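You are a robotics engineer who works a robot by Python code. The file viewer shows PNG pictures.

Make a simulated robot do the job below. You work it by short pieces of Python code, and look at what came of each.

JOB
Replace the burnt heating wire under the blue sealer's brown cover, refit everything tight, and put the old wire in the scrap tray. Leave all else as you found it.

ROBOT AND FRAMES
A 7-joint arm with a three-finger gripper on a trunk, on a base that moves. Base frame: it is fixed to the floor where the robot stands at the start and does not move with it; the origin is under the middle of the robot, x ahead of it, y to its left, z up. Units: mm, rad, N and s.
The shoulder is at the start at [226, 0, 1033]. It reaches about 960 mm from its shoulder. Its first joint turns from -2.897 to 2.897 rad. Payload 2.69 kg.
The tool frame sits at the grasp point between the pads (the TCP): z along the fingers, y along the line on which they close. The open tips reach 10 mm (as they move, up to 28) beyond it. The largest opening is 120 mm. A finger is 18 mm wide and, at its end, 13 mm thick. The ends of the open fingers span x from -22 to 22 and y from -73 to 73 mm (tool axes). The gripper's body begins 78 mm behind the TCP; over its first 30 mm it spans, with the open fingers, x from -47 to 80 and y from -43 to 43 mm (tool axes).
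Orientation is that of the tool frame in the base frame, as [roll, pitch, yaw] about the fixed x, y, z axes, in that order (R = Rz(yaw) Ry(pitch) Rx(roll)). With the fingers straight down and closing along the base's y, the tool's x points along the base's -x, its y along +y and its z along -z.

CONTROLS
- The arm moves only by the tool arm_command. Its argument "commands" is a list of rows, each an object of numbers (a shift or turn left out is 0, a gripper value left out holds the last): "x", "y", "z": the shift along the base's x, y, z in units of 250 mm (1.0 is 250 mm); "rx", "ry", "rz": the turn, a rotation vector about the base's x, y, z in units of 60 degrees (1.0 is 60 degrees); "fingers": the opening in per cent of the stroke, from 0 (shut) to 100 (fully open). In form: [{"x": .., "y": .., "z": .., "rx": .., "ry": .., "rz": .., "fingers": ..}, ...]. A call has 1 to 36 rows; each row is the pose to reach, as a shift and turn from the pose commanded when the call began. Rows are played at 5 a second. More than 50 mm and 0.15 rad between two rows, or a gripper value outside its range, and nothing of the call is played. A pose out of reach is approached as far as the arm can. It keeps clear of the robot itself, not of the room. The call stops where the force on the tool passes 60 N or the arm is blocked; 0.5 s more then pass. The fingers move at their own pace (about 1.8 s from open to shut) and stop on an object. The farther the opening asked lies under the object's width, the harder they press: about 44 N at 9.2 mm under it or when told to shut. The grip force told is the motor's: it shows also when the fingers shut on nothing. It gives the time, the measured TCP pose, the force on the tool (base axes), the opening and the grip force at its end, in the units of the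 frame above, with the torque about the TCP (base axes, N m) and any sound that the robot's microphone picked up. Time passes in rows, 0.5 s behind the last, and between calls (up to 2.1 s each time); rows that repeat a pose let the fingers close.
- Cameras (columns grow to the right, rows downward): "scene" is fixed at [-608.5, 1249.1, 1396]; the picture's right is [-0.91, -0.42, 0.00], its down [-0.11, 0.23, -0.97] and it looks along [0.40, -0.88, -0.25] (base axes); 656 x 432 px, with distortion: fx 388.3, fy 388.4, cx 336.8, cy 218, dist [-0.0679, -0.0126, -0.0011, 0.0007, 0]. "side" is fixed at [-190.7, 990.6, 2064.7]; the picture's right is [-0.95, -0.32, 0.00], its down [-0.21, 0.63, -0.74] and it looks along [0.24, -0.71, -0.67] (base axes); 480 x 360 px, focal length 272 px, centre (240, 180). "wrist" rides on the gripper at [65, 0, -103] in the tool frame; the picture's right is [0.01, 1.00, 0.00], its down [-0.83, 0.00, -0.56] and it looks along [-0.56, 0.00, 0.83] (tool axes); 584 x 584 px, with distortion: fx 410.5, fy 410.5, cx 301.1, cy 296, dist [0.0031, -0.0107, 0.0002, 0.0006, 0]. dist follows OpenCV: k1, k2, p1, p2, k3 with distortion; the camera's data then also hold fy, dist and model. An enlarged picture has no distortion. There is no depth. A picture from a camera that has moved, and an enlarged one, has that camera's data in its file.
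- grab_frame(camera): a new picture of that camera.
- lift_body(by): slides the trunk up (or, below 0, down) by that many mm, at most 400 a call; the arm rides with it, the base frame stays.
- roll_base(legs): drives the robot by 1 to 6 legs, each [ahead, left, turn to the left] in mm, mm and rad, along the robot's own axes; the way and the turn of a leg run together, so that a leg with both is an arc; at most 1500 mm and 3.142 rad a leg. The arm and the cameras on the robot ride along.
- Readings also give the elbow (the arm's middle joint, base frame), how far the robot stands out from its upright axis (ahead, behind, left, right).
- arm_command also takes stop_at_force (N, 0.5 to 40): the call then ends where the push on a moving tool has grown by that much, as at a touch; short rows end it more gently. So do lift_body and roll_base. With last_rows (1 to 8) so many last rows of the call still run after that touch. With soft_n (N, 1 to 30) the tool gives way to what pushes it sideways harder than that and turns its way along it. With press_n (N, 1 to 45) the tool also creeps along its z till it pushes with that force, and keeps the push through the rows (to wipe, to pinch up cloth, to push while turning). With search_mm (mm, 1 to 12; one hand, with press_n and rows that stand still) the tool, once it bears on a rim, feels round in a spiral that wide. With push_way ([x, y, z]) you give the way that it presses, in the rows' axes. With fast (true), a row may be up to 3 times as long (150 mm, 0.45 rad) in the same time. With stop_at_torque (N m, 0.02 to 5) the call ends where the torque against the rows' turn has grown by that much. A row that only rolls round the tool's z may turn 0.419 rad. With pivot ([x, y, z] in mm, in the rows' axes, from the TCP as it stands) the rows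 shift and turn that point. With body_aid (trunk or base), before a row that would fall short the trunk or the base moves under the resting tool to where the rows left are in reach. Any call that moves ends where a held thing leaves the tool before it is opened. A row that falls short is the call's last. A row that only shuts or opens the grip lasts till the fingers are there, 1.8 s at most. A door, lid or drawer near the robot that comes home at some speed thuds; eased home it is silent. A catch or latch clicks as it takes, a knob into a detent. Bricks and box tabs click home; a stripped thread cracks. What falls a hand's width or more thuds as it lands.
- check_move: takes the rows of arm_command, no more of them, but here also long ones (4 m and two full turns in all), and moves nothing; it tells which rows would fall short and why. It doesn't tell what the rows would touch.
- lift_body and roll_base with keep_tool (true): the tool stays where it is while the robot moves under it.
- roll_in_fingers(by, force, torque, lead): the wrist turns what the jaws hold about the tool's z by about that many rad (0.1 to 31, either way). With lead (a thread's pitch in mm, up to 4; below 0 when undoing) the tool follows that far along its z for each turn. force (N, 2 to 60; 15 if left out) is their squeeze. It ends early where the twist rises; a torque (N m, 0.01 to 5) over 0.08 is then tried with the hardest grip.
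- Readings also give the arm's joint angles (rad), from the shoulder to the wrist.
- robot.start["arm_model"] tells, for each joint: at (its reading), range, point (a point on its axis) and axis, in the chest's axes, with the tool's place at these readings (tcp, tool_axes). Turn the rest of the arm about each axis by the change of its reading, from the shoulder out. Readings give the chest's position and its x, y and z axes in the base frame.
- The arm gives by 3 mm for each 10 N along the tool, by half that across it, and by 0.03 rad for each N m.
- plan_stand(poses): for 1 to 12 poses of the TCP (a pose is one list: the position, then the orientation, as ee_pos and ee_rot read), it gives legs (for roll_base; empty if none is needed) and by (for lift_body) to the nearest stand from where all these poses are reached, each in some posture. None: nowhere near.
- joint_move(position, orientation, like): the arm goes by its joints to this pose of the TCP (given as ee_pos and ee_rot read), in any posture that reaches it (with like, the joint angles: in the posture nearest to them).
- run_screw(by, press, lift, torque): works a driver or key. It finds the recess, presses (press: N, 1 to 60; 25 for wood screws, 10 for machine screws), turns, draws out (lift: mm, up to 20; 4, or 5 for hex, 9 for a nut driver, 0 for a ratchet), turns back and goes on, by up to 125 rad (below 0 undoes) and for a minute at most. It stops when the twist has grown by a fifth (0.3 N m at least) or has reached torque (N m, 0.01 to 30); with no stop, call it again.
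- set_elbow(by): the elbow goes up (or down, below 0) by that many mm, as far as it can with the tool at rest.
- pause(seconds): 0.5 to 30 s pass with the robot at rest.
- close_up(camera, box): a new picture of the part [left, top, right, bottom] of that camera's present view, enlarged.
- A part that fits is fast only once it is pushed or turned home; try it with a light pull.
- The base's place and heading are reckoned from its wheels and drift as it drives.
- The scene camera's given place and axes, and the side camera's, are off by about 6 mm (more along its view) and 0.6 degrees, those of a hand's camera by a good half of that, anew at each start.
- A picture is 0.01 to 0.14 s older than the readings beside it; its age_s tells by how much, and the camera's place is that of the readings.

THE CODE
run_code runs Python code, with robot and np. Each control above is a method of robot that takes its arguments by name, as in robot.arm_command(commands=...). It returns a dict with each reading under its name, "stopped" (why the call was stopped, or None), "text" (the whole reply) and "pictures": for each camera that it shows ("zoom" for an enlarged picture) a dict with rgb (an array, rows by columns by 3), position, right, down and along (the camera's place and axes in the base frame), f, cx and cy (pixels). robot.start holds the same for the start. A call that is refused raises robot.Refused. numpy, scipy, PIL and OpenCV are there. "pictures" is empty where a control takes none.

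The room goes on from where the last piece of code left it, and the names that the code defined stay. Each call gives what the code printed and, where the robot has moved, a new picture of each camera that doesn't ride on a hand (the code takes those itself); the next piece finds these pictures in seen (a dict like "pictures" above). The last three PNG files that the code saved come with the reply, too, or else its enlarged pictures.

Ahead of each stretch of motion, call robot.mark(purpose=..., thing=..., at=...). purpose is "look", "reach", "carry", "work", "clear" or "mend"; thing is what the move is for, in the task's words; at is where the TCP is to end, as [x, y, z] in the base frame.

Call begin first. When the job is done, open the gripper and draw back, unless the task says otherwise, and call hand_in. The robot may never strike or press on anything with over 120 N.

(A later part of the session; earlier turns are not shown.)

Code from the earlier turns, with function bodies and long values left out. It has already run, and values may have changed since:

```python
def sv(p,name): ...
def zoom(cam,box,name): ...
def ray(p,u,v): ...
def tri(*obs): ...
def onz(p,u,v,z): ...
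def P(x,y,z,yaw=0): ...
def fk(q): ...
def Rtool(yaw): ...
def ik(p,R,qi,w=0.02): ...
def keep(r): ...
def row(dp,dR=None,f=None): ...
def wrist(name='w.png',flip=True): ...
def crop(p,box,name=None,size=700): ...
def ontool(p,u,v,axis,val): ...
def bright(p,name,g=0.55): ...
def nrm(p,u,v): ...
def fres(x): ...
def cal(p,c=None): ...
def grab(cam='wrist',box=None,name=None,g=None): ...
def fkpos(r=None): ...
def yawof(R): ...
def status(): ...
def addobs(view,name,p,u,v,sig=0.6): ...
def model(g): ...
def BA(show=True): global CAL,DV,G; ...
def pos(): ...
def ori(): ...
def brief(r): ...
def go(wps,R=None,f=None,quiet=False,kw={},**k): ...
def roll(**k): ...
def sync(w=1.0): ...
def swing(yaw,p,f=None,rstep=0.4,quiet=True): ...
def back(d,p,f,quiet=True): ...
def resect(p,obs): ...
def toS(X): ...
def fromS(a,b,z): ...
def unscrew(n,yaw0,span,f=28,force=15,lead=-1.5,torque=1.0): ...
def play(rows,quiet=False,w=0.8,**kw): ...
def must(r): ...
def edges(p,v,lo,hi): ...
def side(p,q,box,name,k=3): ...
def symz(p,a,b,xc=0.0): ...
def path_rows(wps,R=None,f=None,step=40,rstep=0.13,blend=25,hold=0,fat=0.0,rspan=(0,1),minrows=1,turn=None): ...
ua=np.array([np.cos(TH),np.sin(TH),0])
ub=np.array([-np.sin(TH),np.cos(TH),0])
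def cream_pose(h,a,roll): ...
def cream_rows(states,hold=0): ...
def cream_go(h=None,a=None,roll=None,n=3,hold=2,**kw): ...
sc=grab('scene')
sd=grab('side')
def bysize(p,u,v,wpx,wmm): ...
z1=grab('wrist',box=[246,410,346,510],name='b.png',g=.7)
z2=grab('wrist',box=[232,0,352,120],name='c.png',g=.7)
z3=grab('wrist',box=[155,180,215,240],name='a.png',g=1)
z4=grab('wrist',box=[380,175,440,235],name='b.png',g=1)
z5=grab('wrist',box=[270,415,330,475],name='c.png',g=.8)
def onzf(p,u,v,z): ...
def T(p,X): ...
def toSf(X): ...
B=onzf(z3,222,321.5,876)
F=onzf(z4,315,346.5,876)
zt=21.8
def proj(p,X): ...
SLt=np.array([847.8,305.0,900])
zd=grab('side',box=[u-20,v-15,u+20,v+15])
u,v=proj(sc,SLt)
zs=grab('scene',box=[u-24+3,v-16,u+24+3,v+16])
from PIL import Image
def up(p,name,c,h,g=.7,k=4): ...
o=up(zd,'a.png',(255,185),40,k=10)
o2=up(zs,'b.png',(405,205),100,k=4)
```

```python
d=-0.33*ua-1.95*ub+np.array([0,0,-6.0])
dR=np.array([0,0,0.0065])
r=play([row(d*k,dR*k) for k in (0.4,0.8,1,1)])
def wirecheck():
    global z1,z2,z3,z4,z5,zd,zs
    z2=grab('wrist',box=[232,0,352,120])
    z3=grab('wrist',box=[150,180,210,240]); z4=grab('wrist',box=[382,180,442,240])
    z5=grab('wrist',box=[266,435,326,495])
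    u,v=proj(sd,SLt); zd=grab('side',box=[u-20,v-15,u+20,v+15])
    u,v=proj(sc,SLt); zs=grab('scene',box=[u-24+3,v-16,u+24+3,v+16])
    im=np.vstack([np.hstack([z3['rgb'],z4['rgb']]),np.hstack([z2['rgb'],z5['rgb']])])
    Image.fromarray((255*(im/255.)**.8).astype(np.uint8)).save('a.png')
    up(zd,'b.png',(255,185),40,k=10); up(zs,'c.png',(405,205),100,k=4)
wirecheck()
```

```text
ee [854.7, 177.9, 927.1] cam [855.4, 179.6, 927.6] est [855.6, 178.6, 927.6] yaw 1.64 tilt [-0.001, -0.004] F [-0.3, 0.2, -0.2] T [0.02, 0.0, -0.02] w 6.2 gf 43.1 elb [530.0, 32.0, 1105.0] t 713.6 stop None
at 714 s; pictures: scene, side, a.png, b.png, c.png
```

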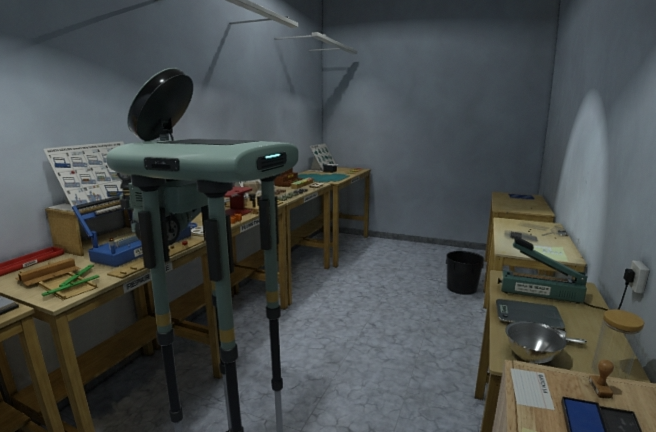

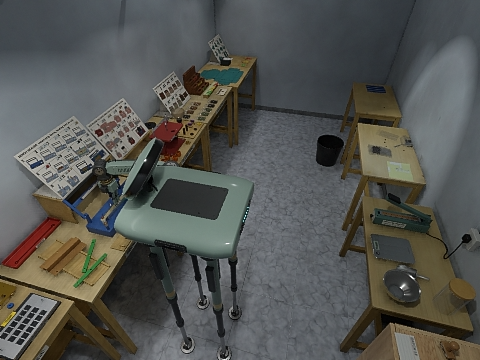

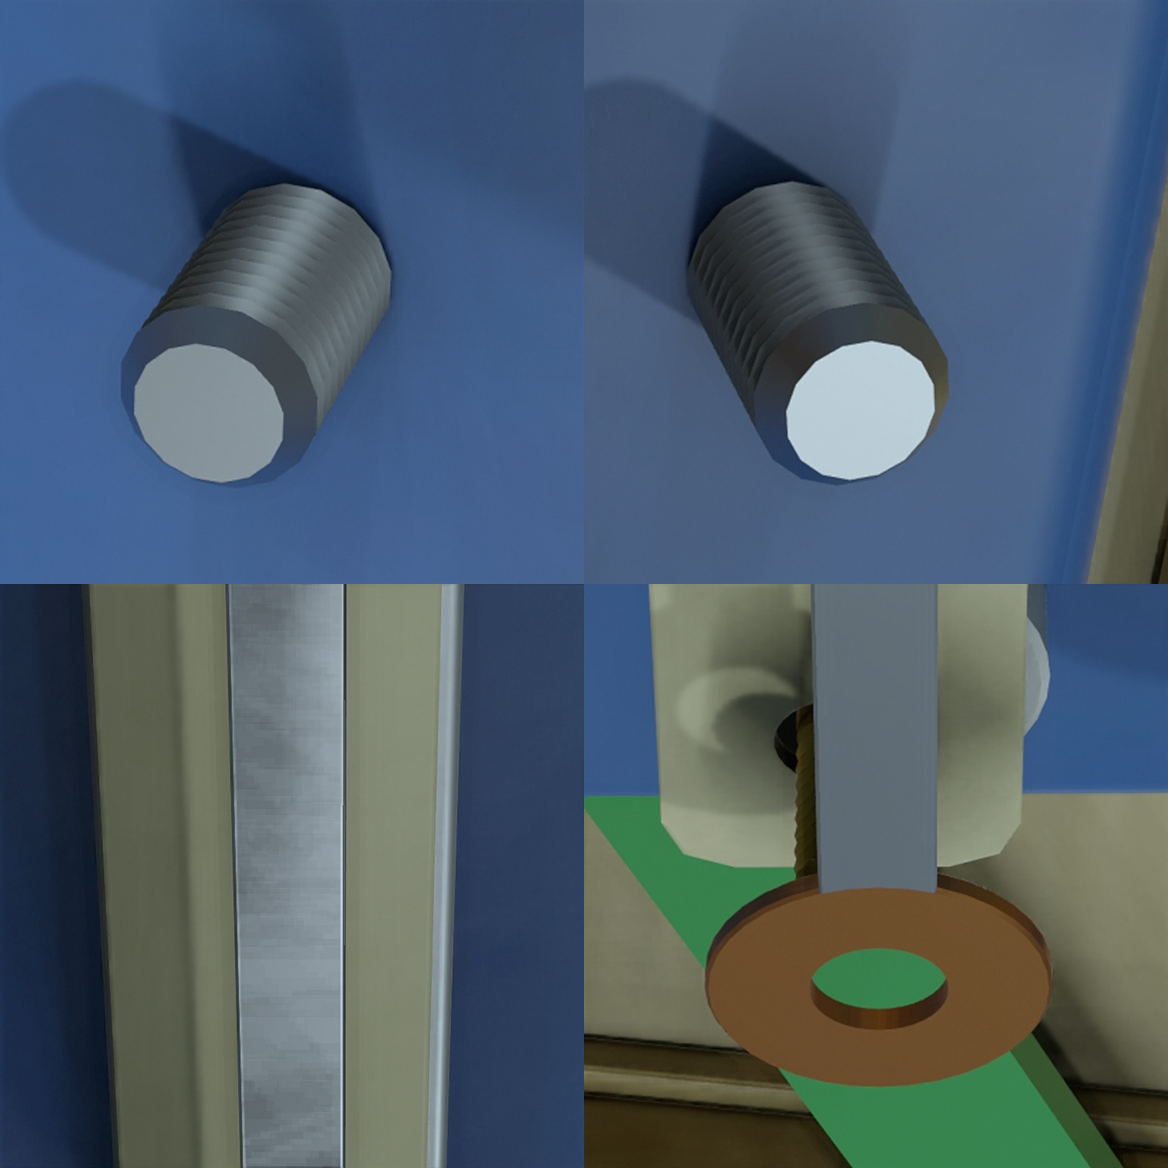

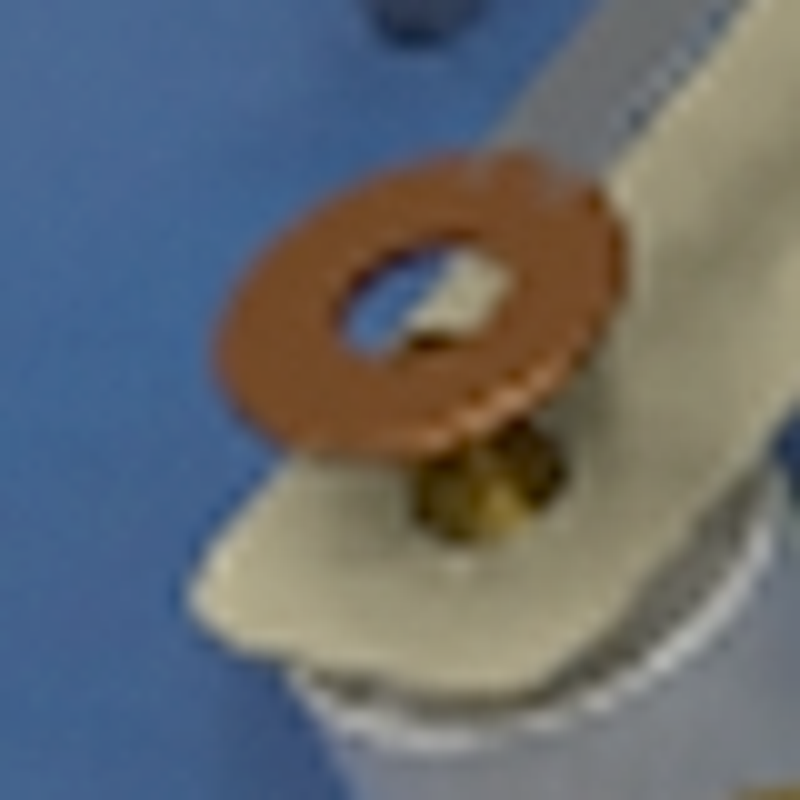

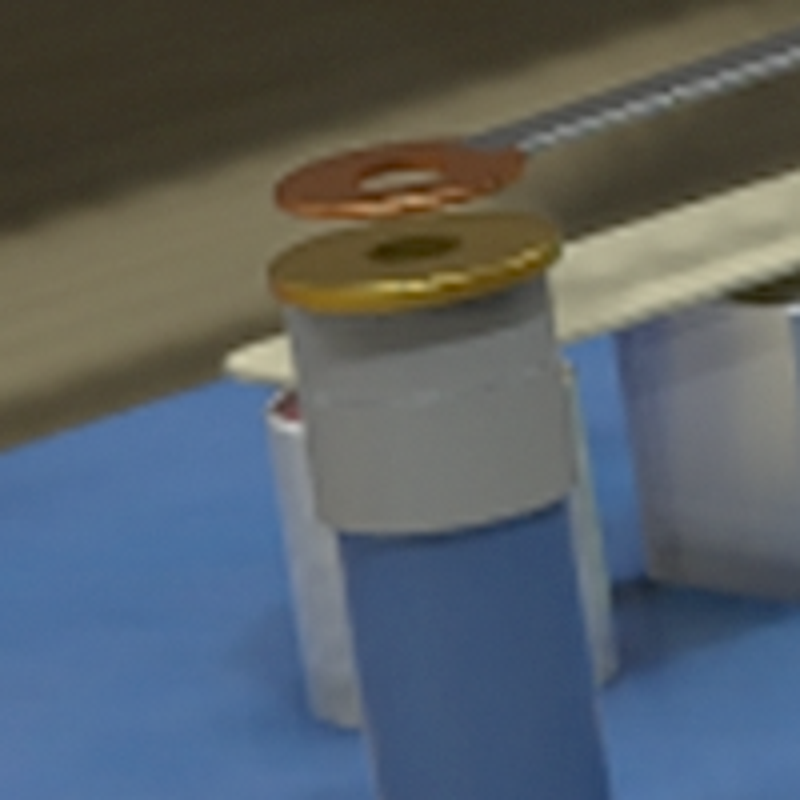

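```python
B=onzf(z3,209,413,876); F=onzf(z4,861-584,410,876)
print('B',toSf(B),'F',toSf(F),np.linalg.norm(B-F), 'yaw',np.arctan2(*(B-F)[[1,0]]))
print('stud left edge top', toSf(onzf(z5,796-584,860-584,896)), 'base', toSf(onzf(z5,796-584,745-584,887.7)))
print('cream L end edges',toSf(onzf(z5,660-584,800-584,887.7)),toSf(onzf(z5,1023-584,800-584,887.7)))
print('cream top edges',toSf(onzf(z2,85,5,887.7)),toSf(onzf(z2,443,5,887.7)),'bar',toSf(onzf(z2,464,5,884)))
zt=22.3
for nm,pp,uv in [('eye',z5,(879-584,990-584)),('w top',z2,(286.5,5)),('w',z2,(292,580))]:
    t=ontool(pp,*uv,2,zt); X=pp['tcp']+pp['R']@t; print(nm,t,toSf(X))
print(toSf(z2['tcp']),yawof(z2['R']))
e=np.array([215+42.3,145+30.5]); n=np.array([.885,-.465]); print('side',(e-[257.8,183])@n,(e-[263.5,194])@n)
e=np.array([305+401/4,105+179/4]); n=np.array([.987,-.160]); print('scene',(e-[416.1,242.5])@n)
```

```text
B [ 47.63   0.98 876.  ] F [-4.636e+01  6.600e-01  8.760e+02] 93.99512053070357 yaw 0.06925281547451884
stud left edge top [  3.22 127.68 896.  ] base [  3.41 129.34 887.7 ]
cream L end edges [ 11.15 134.3  887.7 ] [ -9.34 134.38 887.7 ]
cream top edges [ 11.37 -69.57 887.7 ] [ -8.93 -69.66 887.7 ] bar [-10.33 -69.81 884.  ]
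eye [-126.1    0.    22.3] [ -1.25 125.76 904.86]
w top [68.6 -0.1 22.3] [-2.7000e-01 -6.8930e+01  9.0562e+02]
w [42.1 -0.1 22.3] [-3.9000e-01 -4.2430e+01  9.0551e+02]
[-6.9000e-01 -2.5000e-01  9.2765e+02] 1.641181007914381
side 3.0450000000000004 3.11550000000001
scene 4.131049999999978
at 714 s; pictures: none, as the robot has not moved
```

```python
d=1.05*ua+0.3*ub+np.array([0,0,-3.2])
dR=np.array([0,0,-0.0015])
r=play([row(d*k,dR*k) for k in (0.4,0.8,1,1)])
wirecheck()
```

```text
ee [856.6, 179.0, 924.4] cam [855.6, 178.9, 924.2] est [856.2, 178.8, 924.7] yaw 1.64 tilt [-0.002, -0.004] F [0.5, -0.1, 0.1] T [0.01, 0.02, 0.0] w 6.2 gf 43.0 elb [532.0, 29.0, 1102.0] t 714.6 stop None
at 715 s; pictures: scene, side, a.png, b.png, c.png
```

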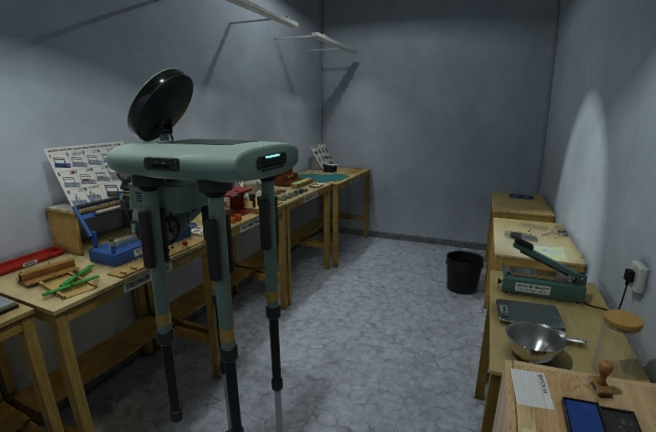

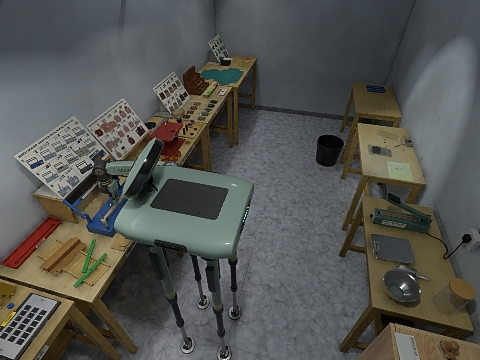

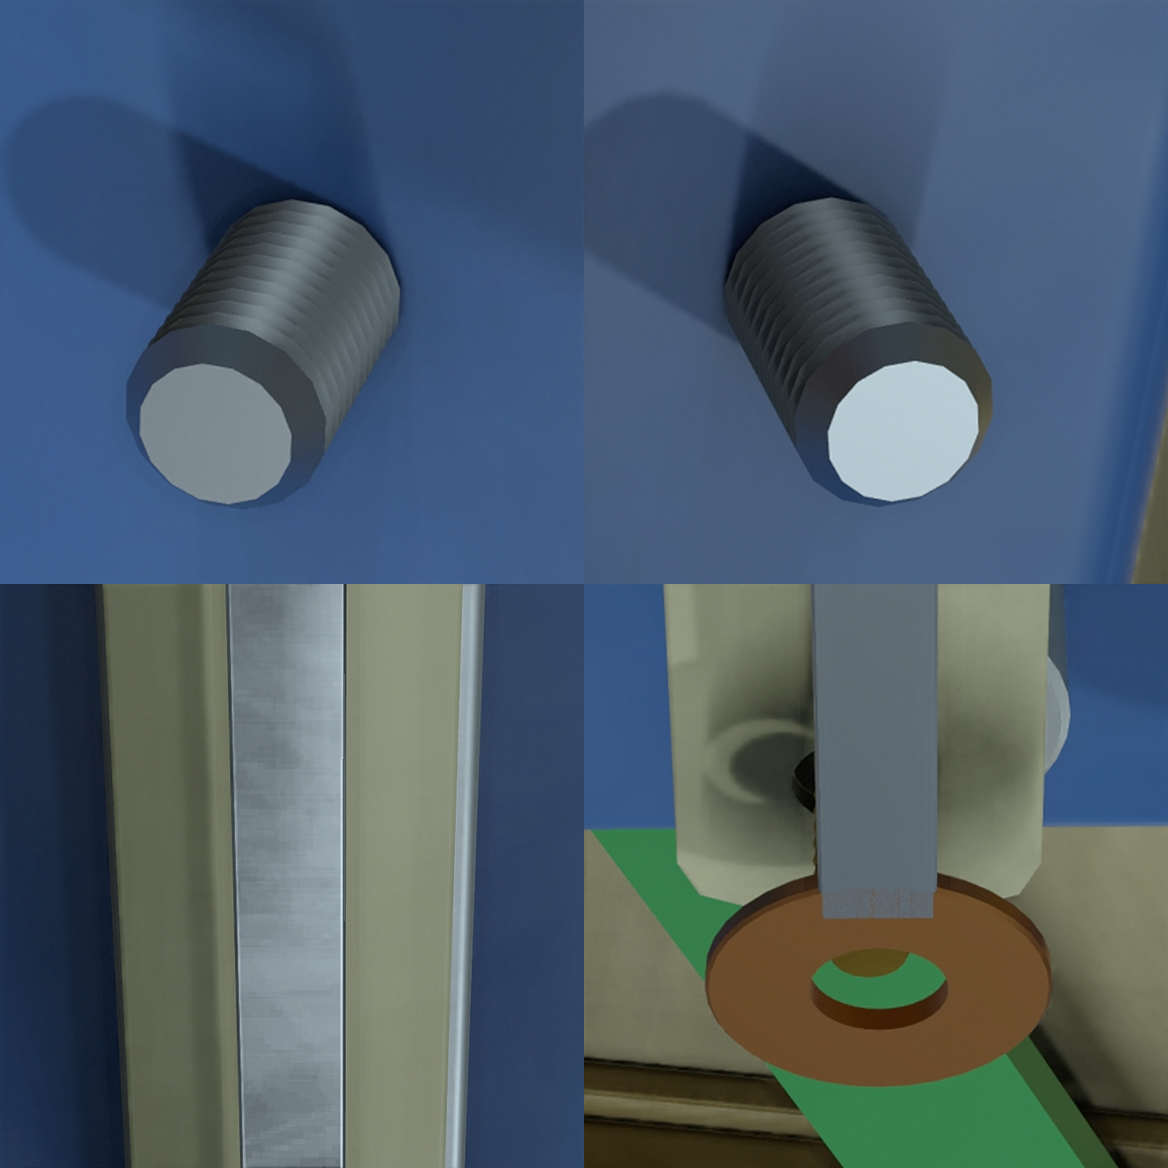

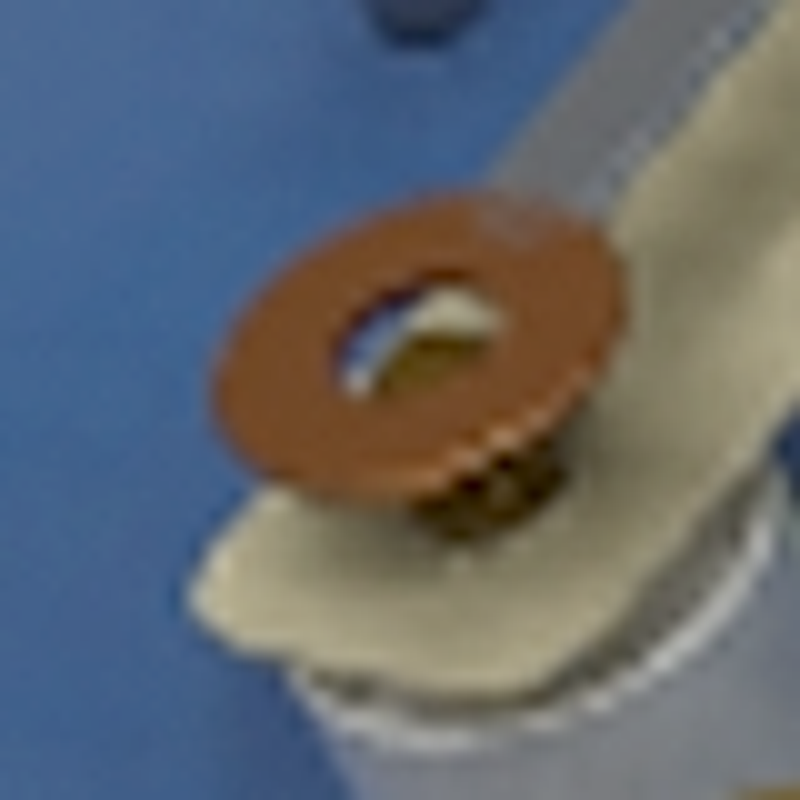

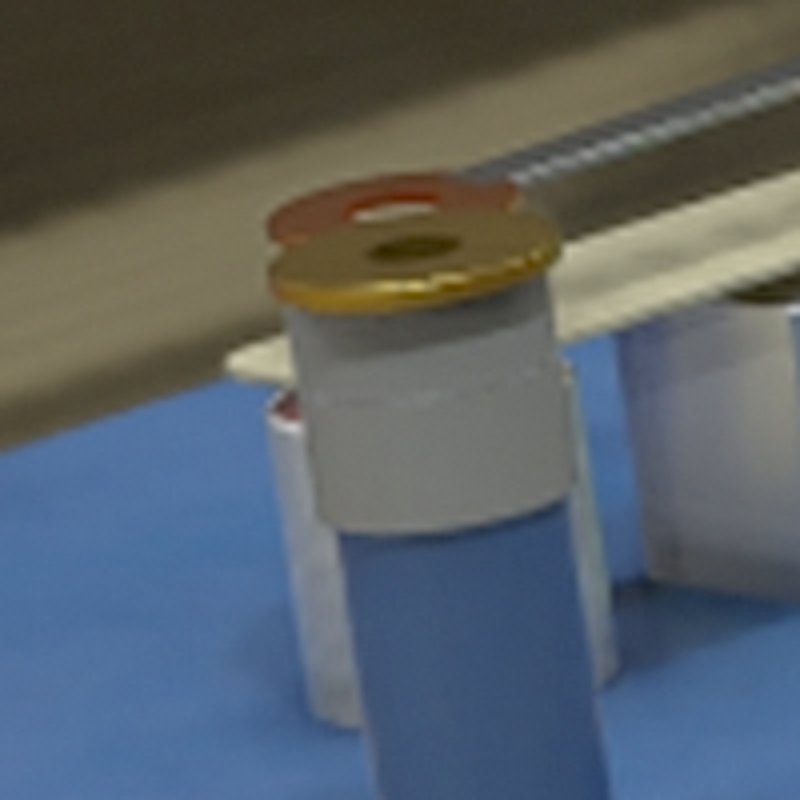

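```python
d=0.2*ua+0.15*ub+np.array([0,0,-8.3])
r=play([row(d*k) for k in (0.2,0.4,0.6,0.8,1,1,1)],stop_at_force=2.5)
wirecheck()
```

```text
ee [856.2, 179.4, 919.6] cam [857.0, 179.7, 918.1] est [856.7, 179.3, 919.0] yaw 1.636 tilt [-0.003, -0.007] F [-1.1, 0.4, -1.4] T [0.0, 0.02, -0.02] w 6.2 gf 43.6 elb [532.0, 30.0, 1098.0] t 716.2 stop stopped in row 6: the force on the tool changed by as much as was asked; the commanded pose now lies on the row's line, as far along as the tool got
  > stopped in row 6: the force on the tool changed by as much as was asked; the commanded pose now lies on the row's line, as far along as the tool got
at 716 s; pictures: scene, side, a.png, b.png, c.png
```

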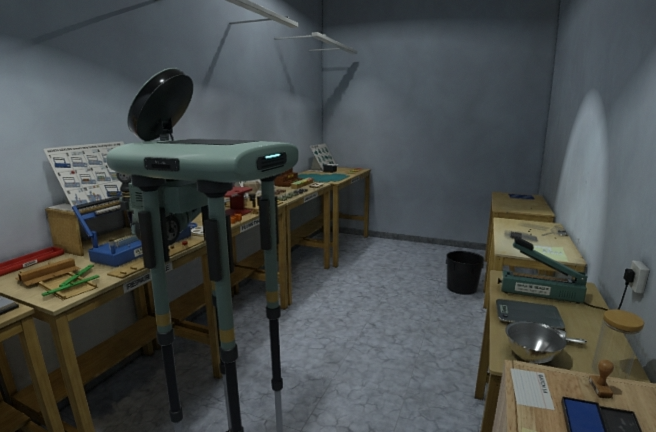

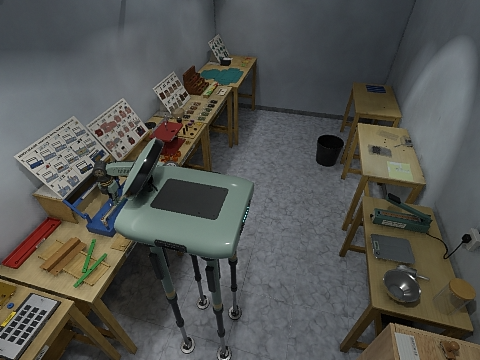

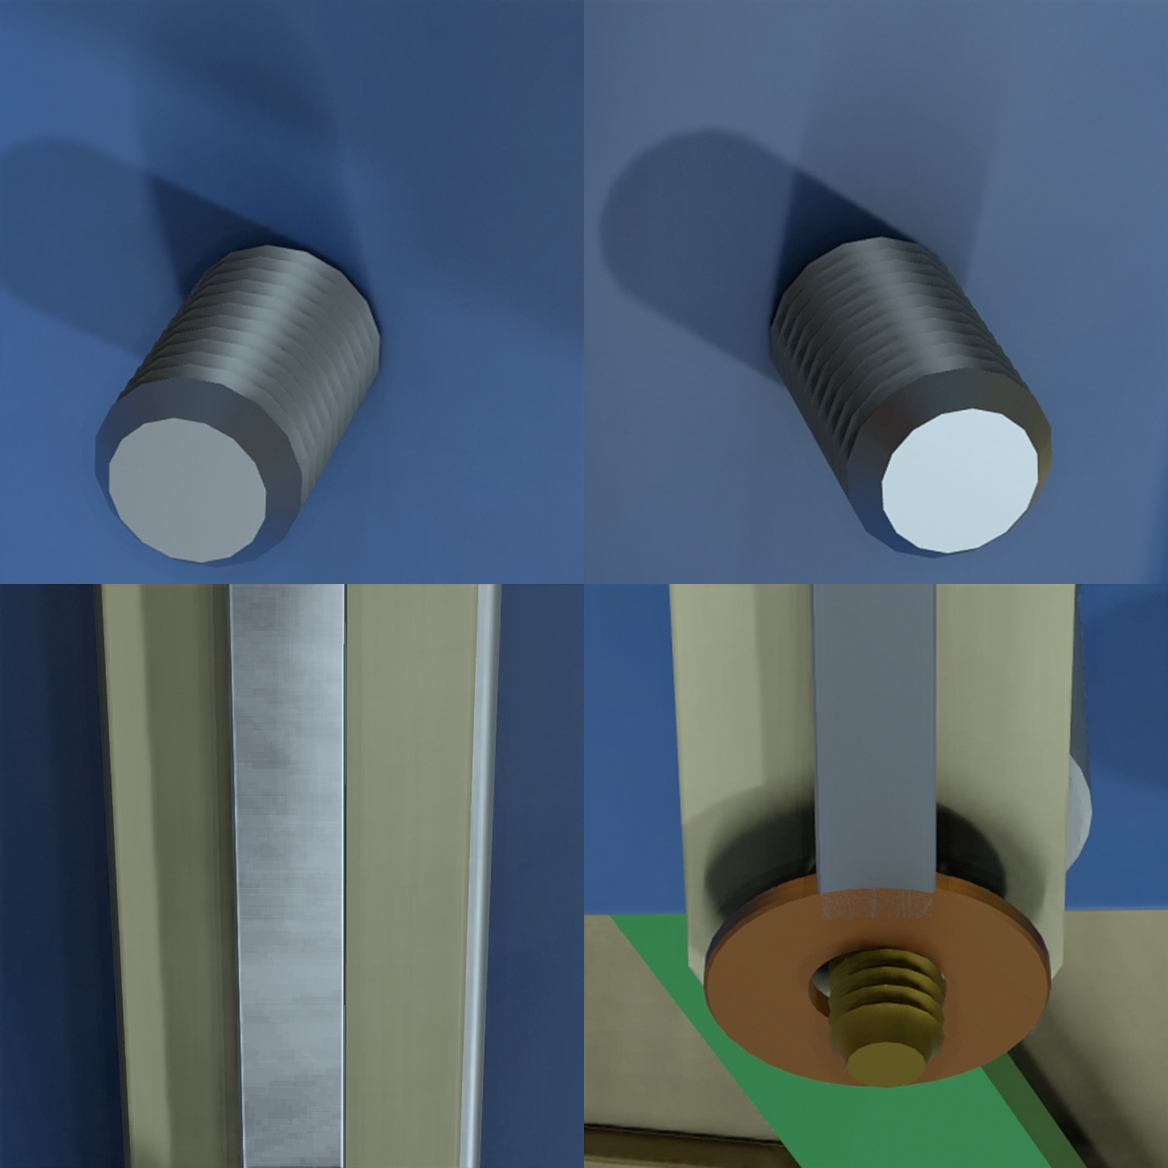

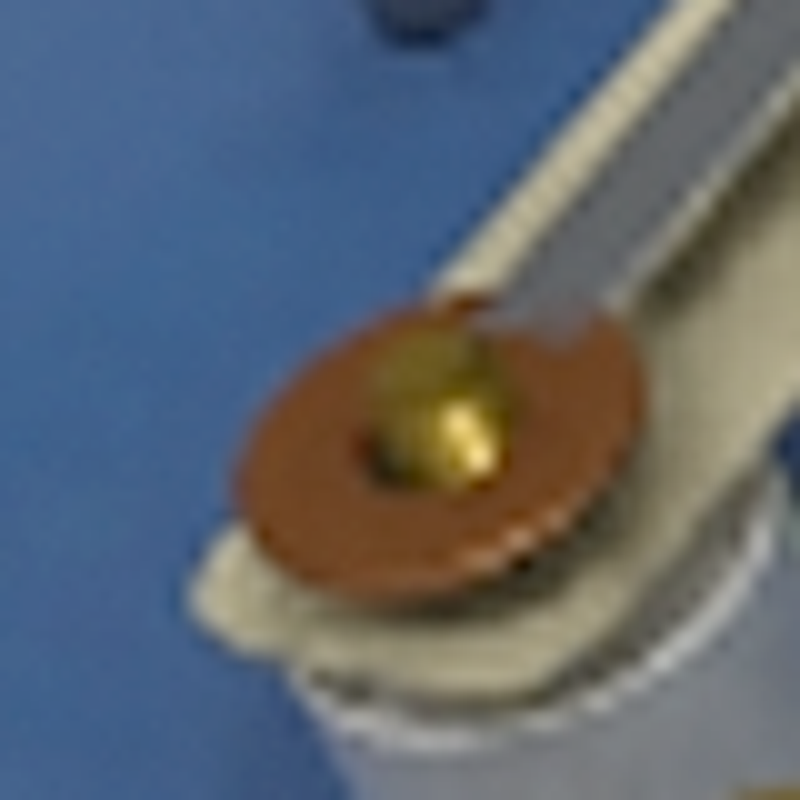

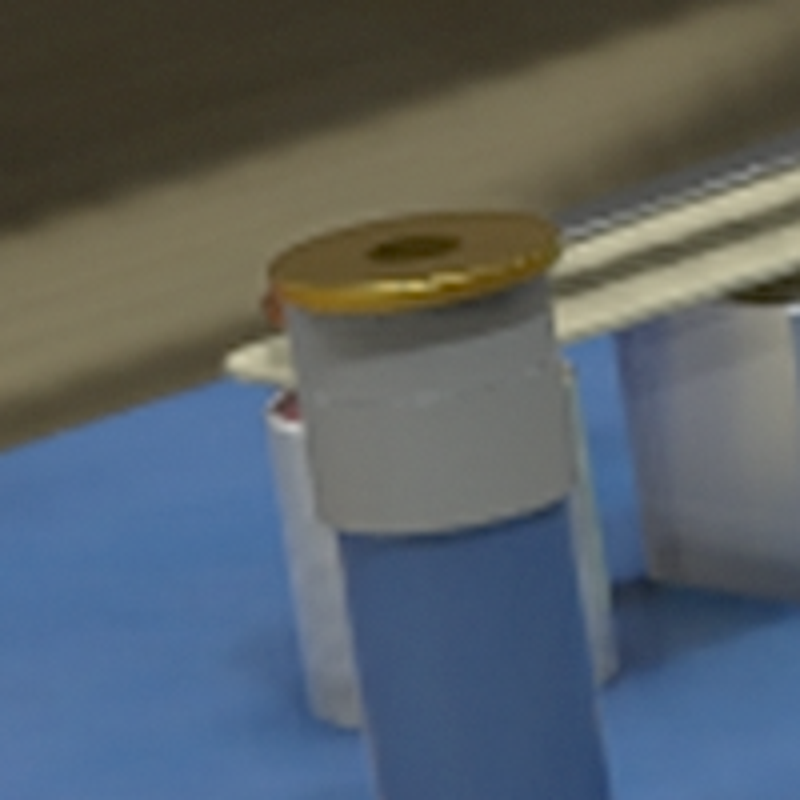

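```python
d=-0.4*ua+np.array([0,0,-2.8])
r=play([row(d*k) for k in (0.5,1,1)],stop_at_force=5)
if r['stopped'] is None or pos()[2]<918:
    robot.mark(purpose='clear',thing='new heating wire on its studs',at=(pos()+[0,0,30]).round().tolist())
    must(play([row([0,0,0],None,13)]*2))
    pR=grab('wrist',name='a.png',g=.7)
    z5=grab('wrist',box=[256,435,336,515],name='b.png',g=.7)
    u,v=proj(sd,SLt); zd=grab('side',box=[u-15,v-45,u+45,v+10],name='c.png',g=.7)
```

```text
ee [856.7, 180.2, 915.7] cam [856.6, 181.2, 915.4] est [856.7, 180.0, 916.0] yaw 1.637 tilt [-0.003, -0.007] F [-0.1, -0.7, 0.7] T [0.02, 0.02, -0.01] w 6.2 gf 43.1 elb [534.0, 31.0, 1100.0] t 717.0 stop None
ee [856.5, 178.8, 917.1] cam [856.6, 181.2, 916.0] est [856.8, 179.8, 916.6] yaw 1.637 tilt [-0.003, -0.006] F [0.1, -0.1, 3.8] T [0.06, -0.01, -0.02] w 15.7 gf 0.0 elb [534.0, 31.0, 1100.0] t 718.0 stop None
  > mean force: [-0.05, -0.09, 3.03]
at 718 s; pictures: scene, side, a.png, b.png, c.png
```

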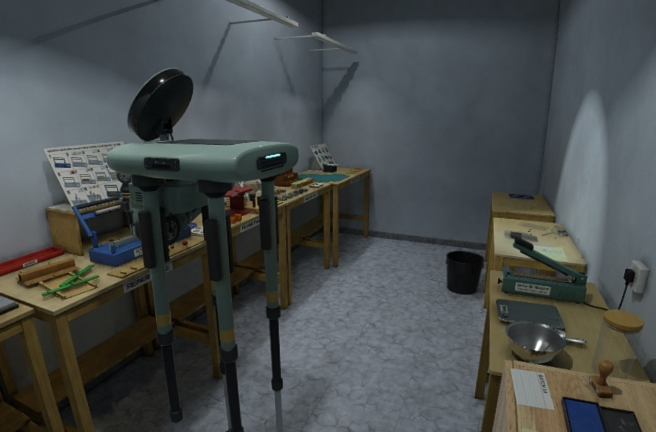

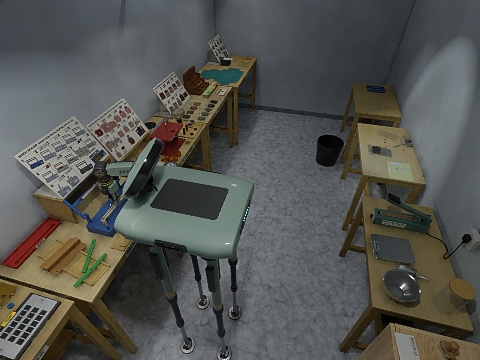

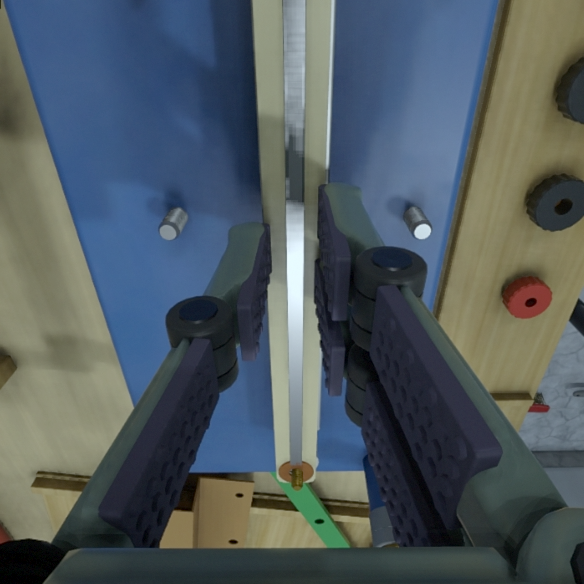

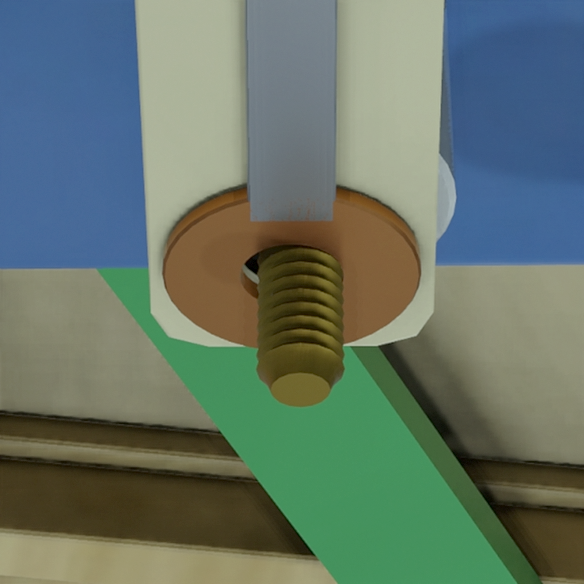

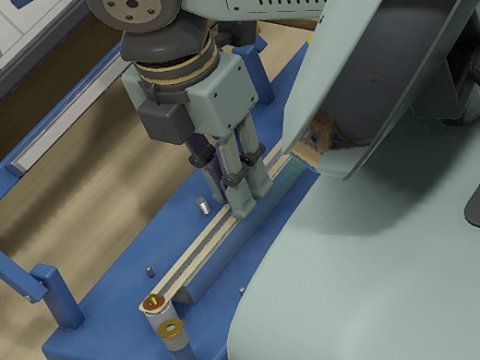

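```python
WL=np.array([797.5,338.1,914.8])
robot.mark(purpose='reach',thing='left brass washer',at=[797,338,939])
p0=pos()
r=go([p0+[0,0,45],np.r_[WL[:2],962],np.r_[WL[:2],952]],Rtool(1.637),f=26,step=28,blend=30,fat=0.15)
pL=grab('wrist',name='a.png',g=.7)
zw=grab('wrist',box=[240,190,350,300],name='b.png',g=.8)
```

```text
ee [797.4, 338.0, 951.1] cam [797.3, 339.2, 950.7] est [797.4, 338.3, 951.2] yaw 1.635 tilt [-0.002, -0.003] F [0.6, 0.7, -0.3] T [0.02, 0.0, 0.02] w 30.8 gf 0.1 elb [573.0, 58.0, 1149.0] t 720.5 stop None
at 720 s; pictures: scene, side, a.png, b.png
```

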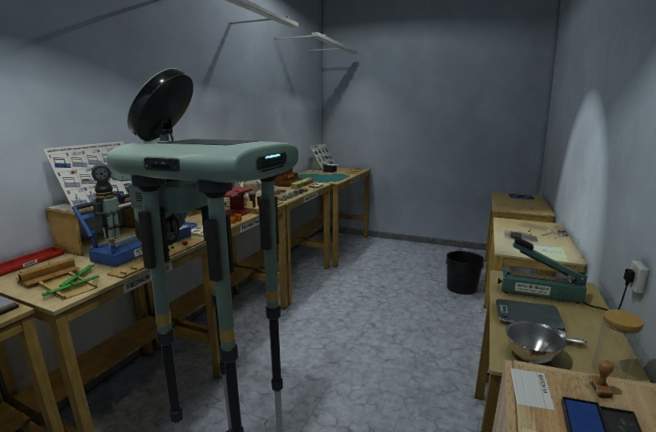

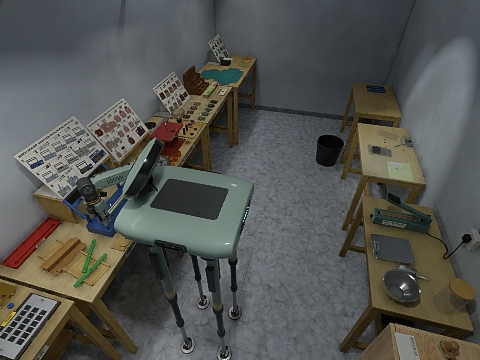

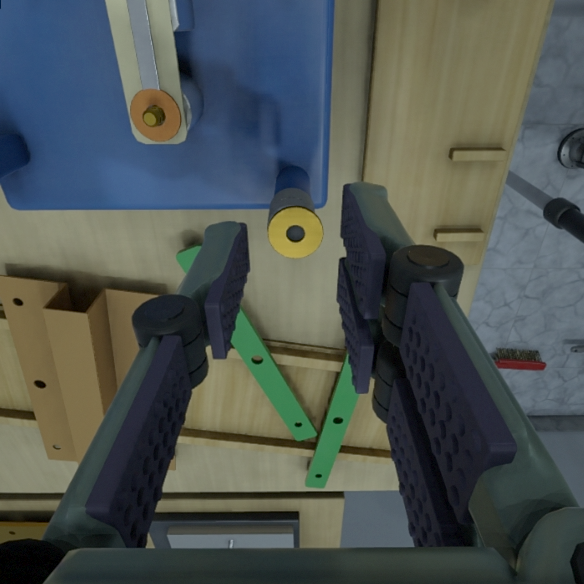

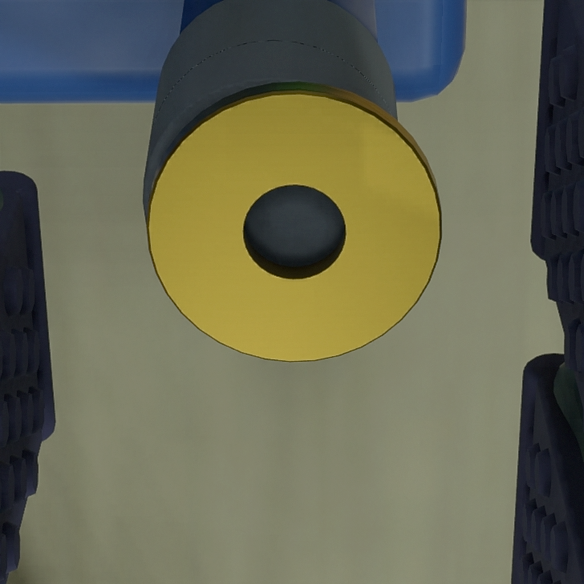

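```python
X,t=bysize(zw,294.5,232,293,20); print(X,t,toSf(X))
for zz in (914,914.8,915.6): X=onzf(zw,294.5,232,zz); print(X.round(2),T(zw,X), np.linalg.norm(onzf(zw,148,230,zz)-onzf(zw,441,228,zz)))
print('cap',T(zw,onzf(zw,143,205,911.5)),T(zw,onzf(zw,158,95,903)),T(zw,onzf(zw,395,95,903)))
zs_=grab('wrist',box=[120,80,190,150],name='a.png',g=.8)
zw2=grab('wrist',box=[255,160,335,240],name='b.png',g=.5)
```

```text
[796.78569429 338.56081485 913.21327525] [ 0.5   0.51 37.48] [-48.76 162.19 913.21]
[796.8  338.19 914.  ] [ 0.87  0.52 36.69] 19.867470022626733
[796.82 337.82 914.8 ] [ 1.25  0.53 35.89] 19.75015519726048
[796.84 337.45 915.6 ] [ 1.63  0.53 35.09] 19.63284037189423
cap [ 1.75 -9.87 39.18] [ 6.29 -9.13 47.7 ] [ 6.24  7.62 47.72]
at 720 s; pictures: a.png, b.png
```

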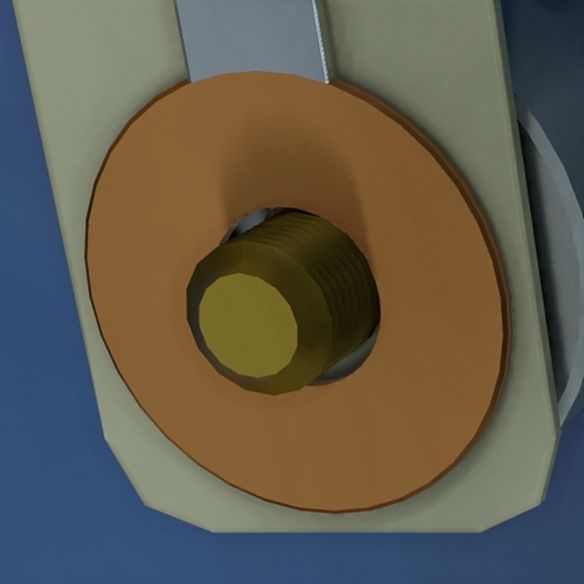

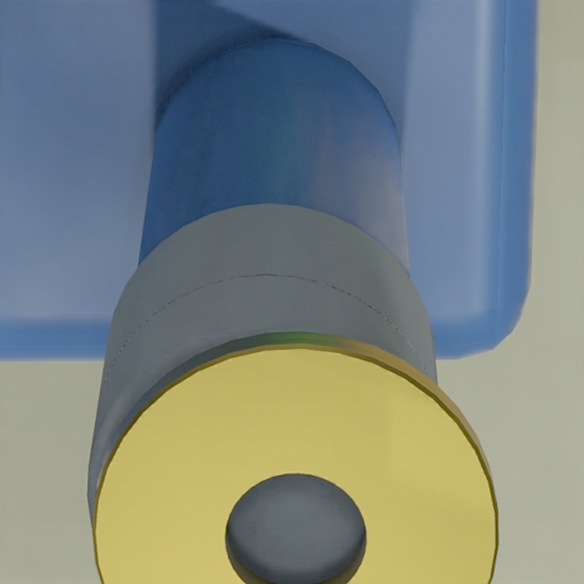

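```python
print('eye',bysize(zs_,297,295,415,18), 'stud', toSf(onzf(zs_,248,325,899.7)), onzf(zs_,248,325,899.7))
zq=grab('wrist',box=[240,200,350,310]); print(ontool(zq,299,273,0,0), ontool(zq,299,273,2,24.5))
R_=zw['R']; d=R_@np.array([0.7,0.2,37.0-24.0])
r=play([row(d*k) for k in (0.25,0.5,0.75,1,1)],stop_at_force=4)
zw=grab('wrist',box=[240,200,350,310],name='a.png',g=.7)
u,v=proj(sc,WL); zs=grab('scene',box=[u-24+5,v-16,u+24+5,v+16],name='b.png',g=.6)
```

```text
eye (array([849.27815138, 305.98362878, 889.87623691]), array([ 36.31, -49.8 ,  60.87])) stud [5.5000e-01 1.2565e+02 8.9970e+02] [848.38749706 305.34568004 899.7       ]
[ 0.   0.9 24.7] [ 0.1  0.9 24.5]
ee [796.2, 338.3, 938.3] cam [797.1, 336.9, 937.7] est [796.9, 337.3, 938.3] yaw 1.636 tilt [-0.001, -0.003] F [-0.4, 0.9, -1.0] T [0.02, 0.01, -0.04] w 30.8 gf 0.0 elb [571.0, 54.0, 1141.0] t 721.6 stop None
at 722 s; pictures: scene, side, a.png, b.png
```

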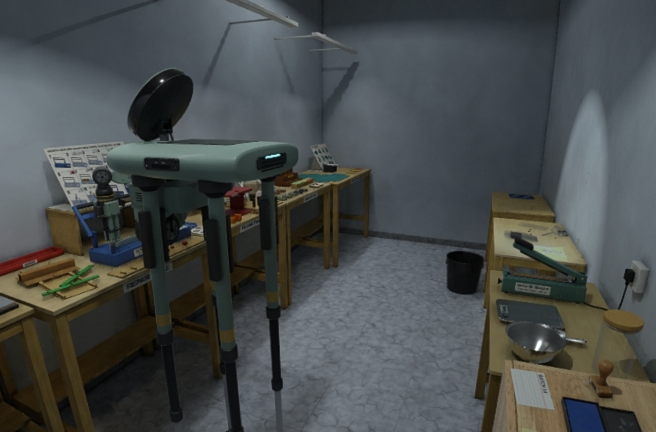

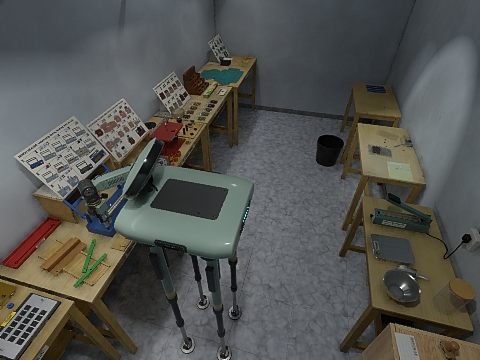

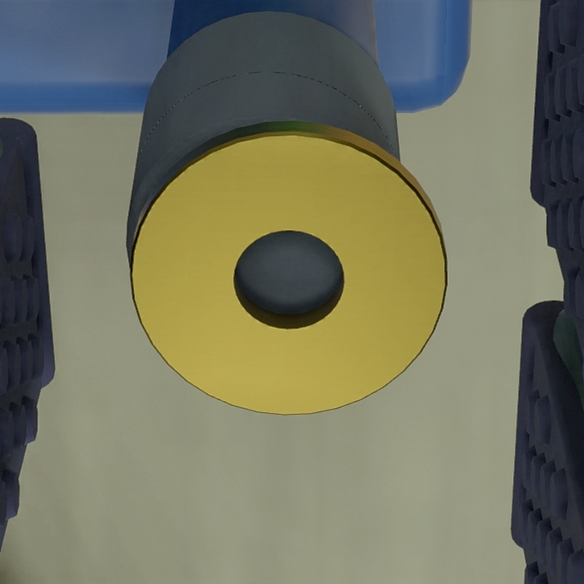

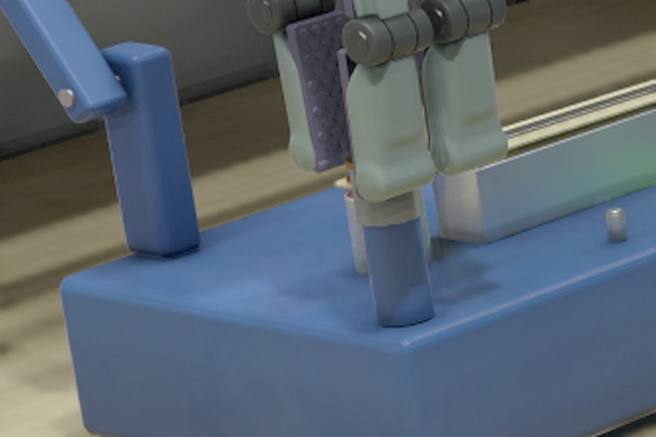

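```python
print(bysize(zw,289,279,316,20))
r=must(play([row([0,0,0],None,11.2)]*3))
zw=grab('wrist',box=[240,200,350,310],name='a.png',g=.7)
robot.mark(purpose='carry',thing='left brass washer onto the left stud',at=[848,305,919])
if r['gripper_force']>10:
    r=play([row([0,0,k]) for k in (2,5,8,10)],stop_at_force=15)
    zw2=grab('wrist',box=[240,200,350,310],name='b.png',g=.7)
```

```text
(array([796.84192332, 336.93406306, 913.61212341]), array([-0.08,  0.22, 24.04]))
ee [797.3, 337.6, 937.2] cam [797.0, 338.2, 937.8] est [797.3, 337.5, 938.1] yaw 1.637 tilt [0.002, -0.002] F [3.3, 2.0, -0.2] T [0.02, -0.11, 0.01] w 18.4 gf 17.1 elb [571.0, 54.0, 1141.0] t 722.8 stop None
  > mean force: [1.28, 0.01, 0.12]
ee [796.2, 337.7, 947.3] cam [796.7, 337.9, 947.3] est [796.7, 337.8, 947.7] yaw 1.637 tilt [0.001, -0.001] F [-0.5, 0.4, -0.1] T [0.04, 0.03, 0.0] w 18.4 gf 16.7 elb [573.0, 58.0, 1146.0] t 724.0 stop None
at 724 s; pictures: scene, side, a.png, b.png
```

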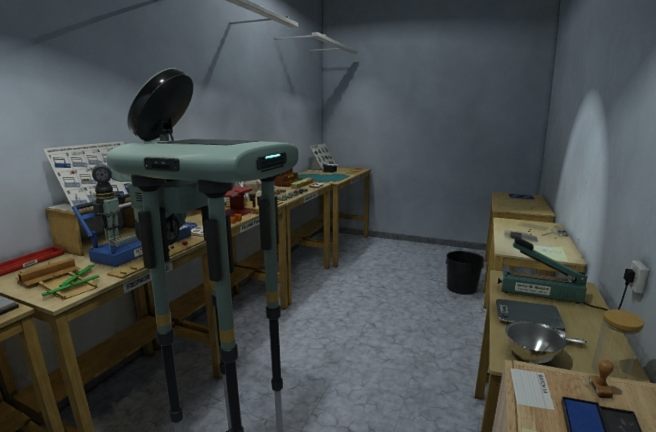

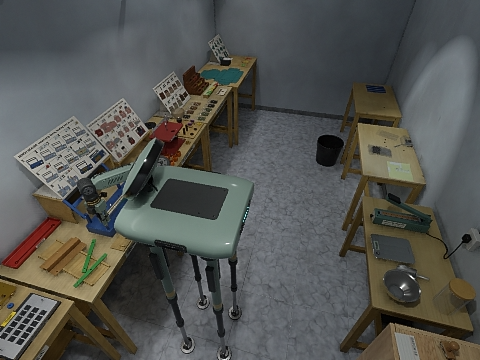

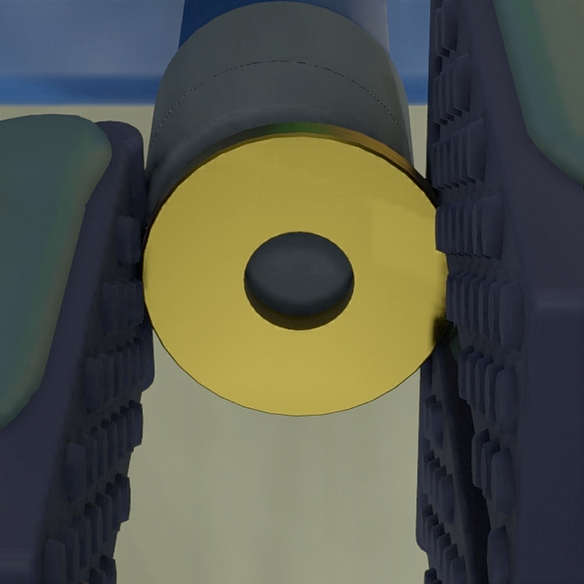

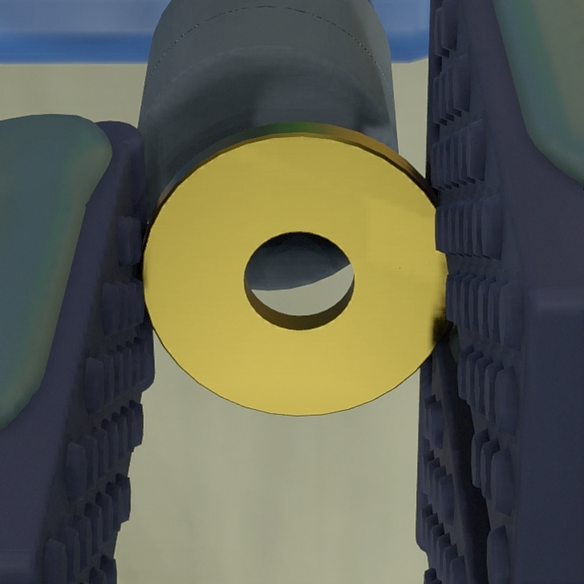

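```python
tgt=np.array([849.1,305.1,929.5])
r=go([np.r_[tgt[:2],947],tgt],Rtool(1.637),step=10,blend=14,hold=1)
zw=grab('wrist',box=[240,200,350,310],name='a.png',g=.7)
u,v=proj(sc,SLt); zs=grab('scene',box=[u-24+5,v-16,u+24+5,v+16],name='b.png',g=.6)
pL=grab('wrist',name='c.png',g=.7)
```

```text
ee [852.0, 303.9, 930.3] cam [850.6, 304.0, 930.4] est [850.9, 303.9, 930.4] yaw 1.636 tilt [0.0, -0.002] F [-0.9, 0.3, 0.0] T [0.0, -0.01, 0.01] w 18.4 gf 16.7 elb [591.0, 55.0, 1132.0] t 726.5 stop None
at 727 s; pictures: scene, side, a.png, b.png, c.png
```

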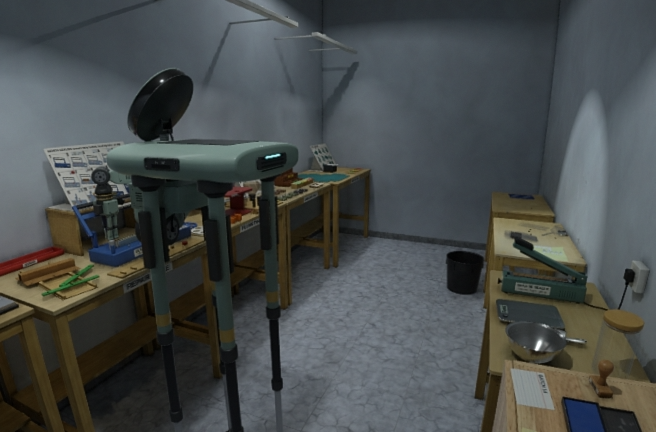

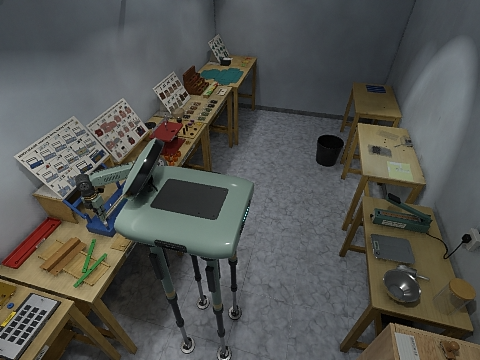

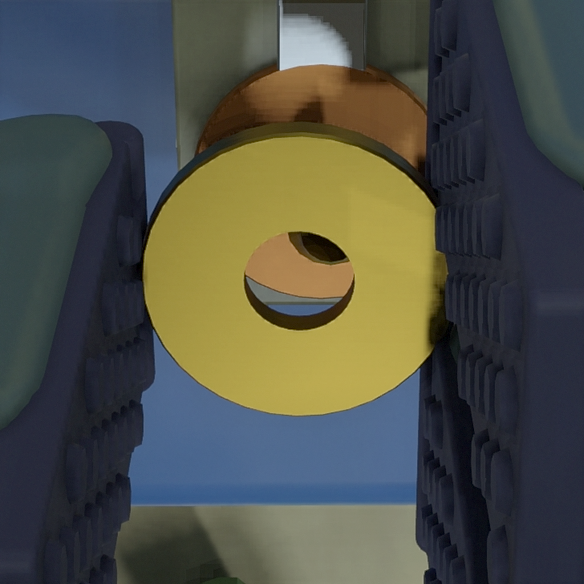

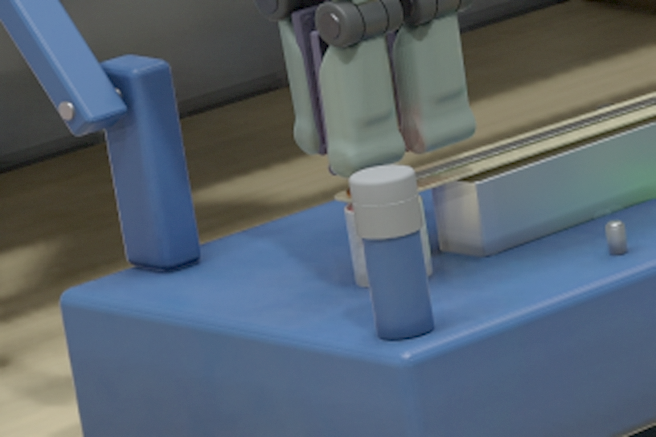

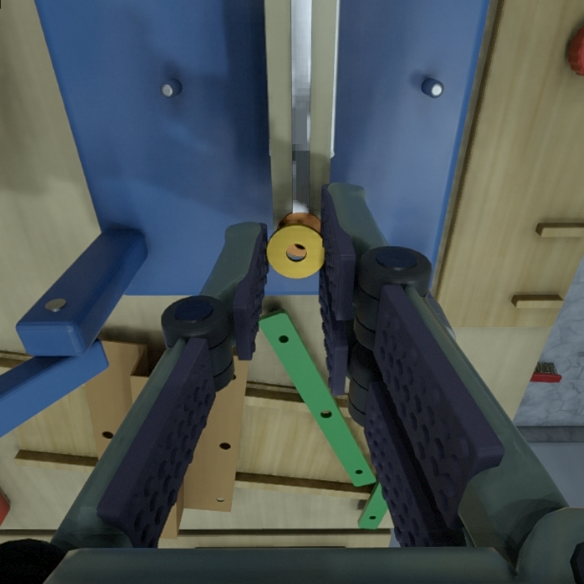

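```python
zh=grab('wrist',box=[282,236,312,266],name='a.png',g=.5)
st=T(zw,onzf(zw,330,234,899.7)); wc=ontool(zw,299.5,281,2,24.0); print(st,wc)
```

```text
[-0.27  2.88 30.68] [-0.2  0.9 24. ]
at 727 s; pictures: a.png
```

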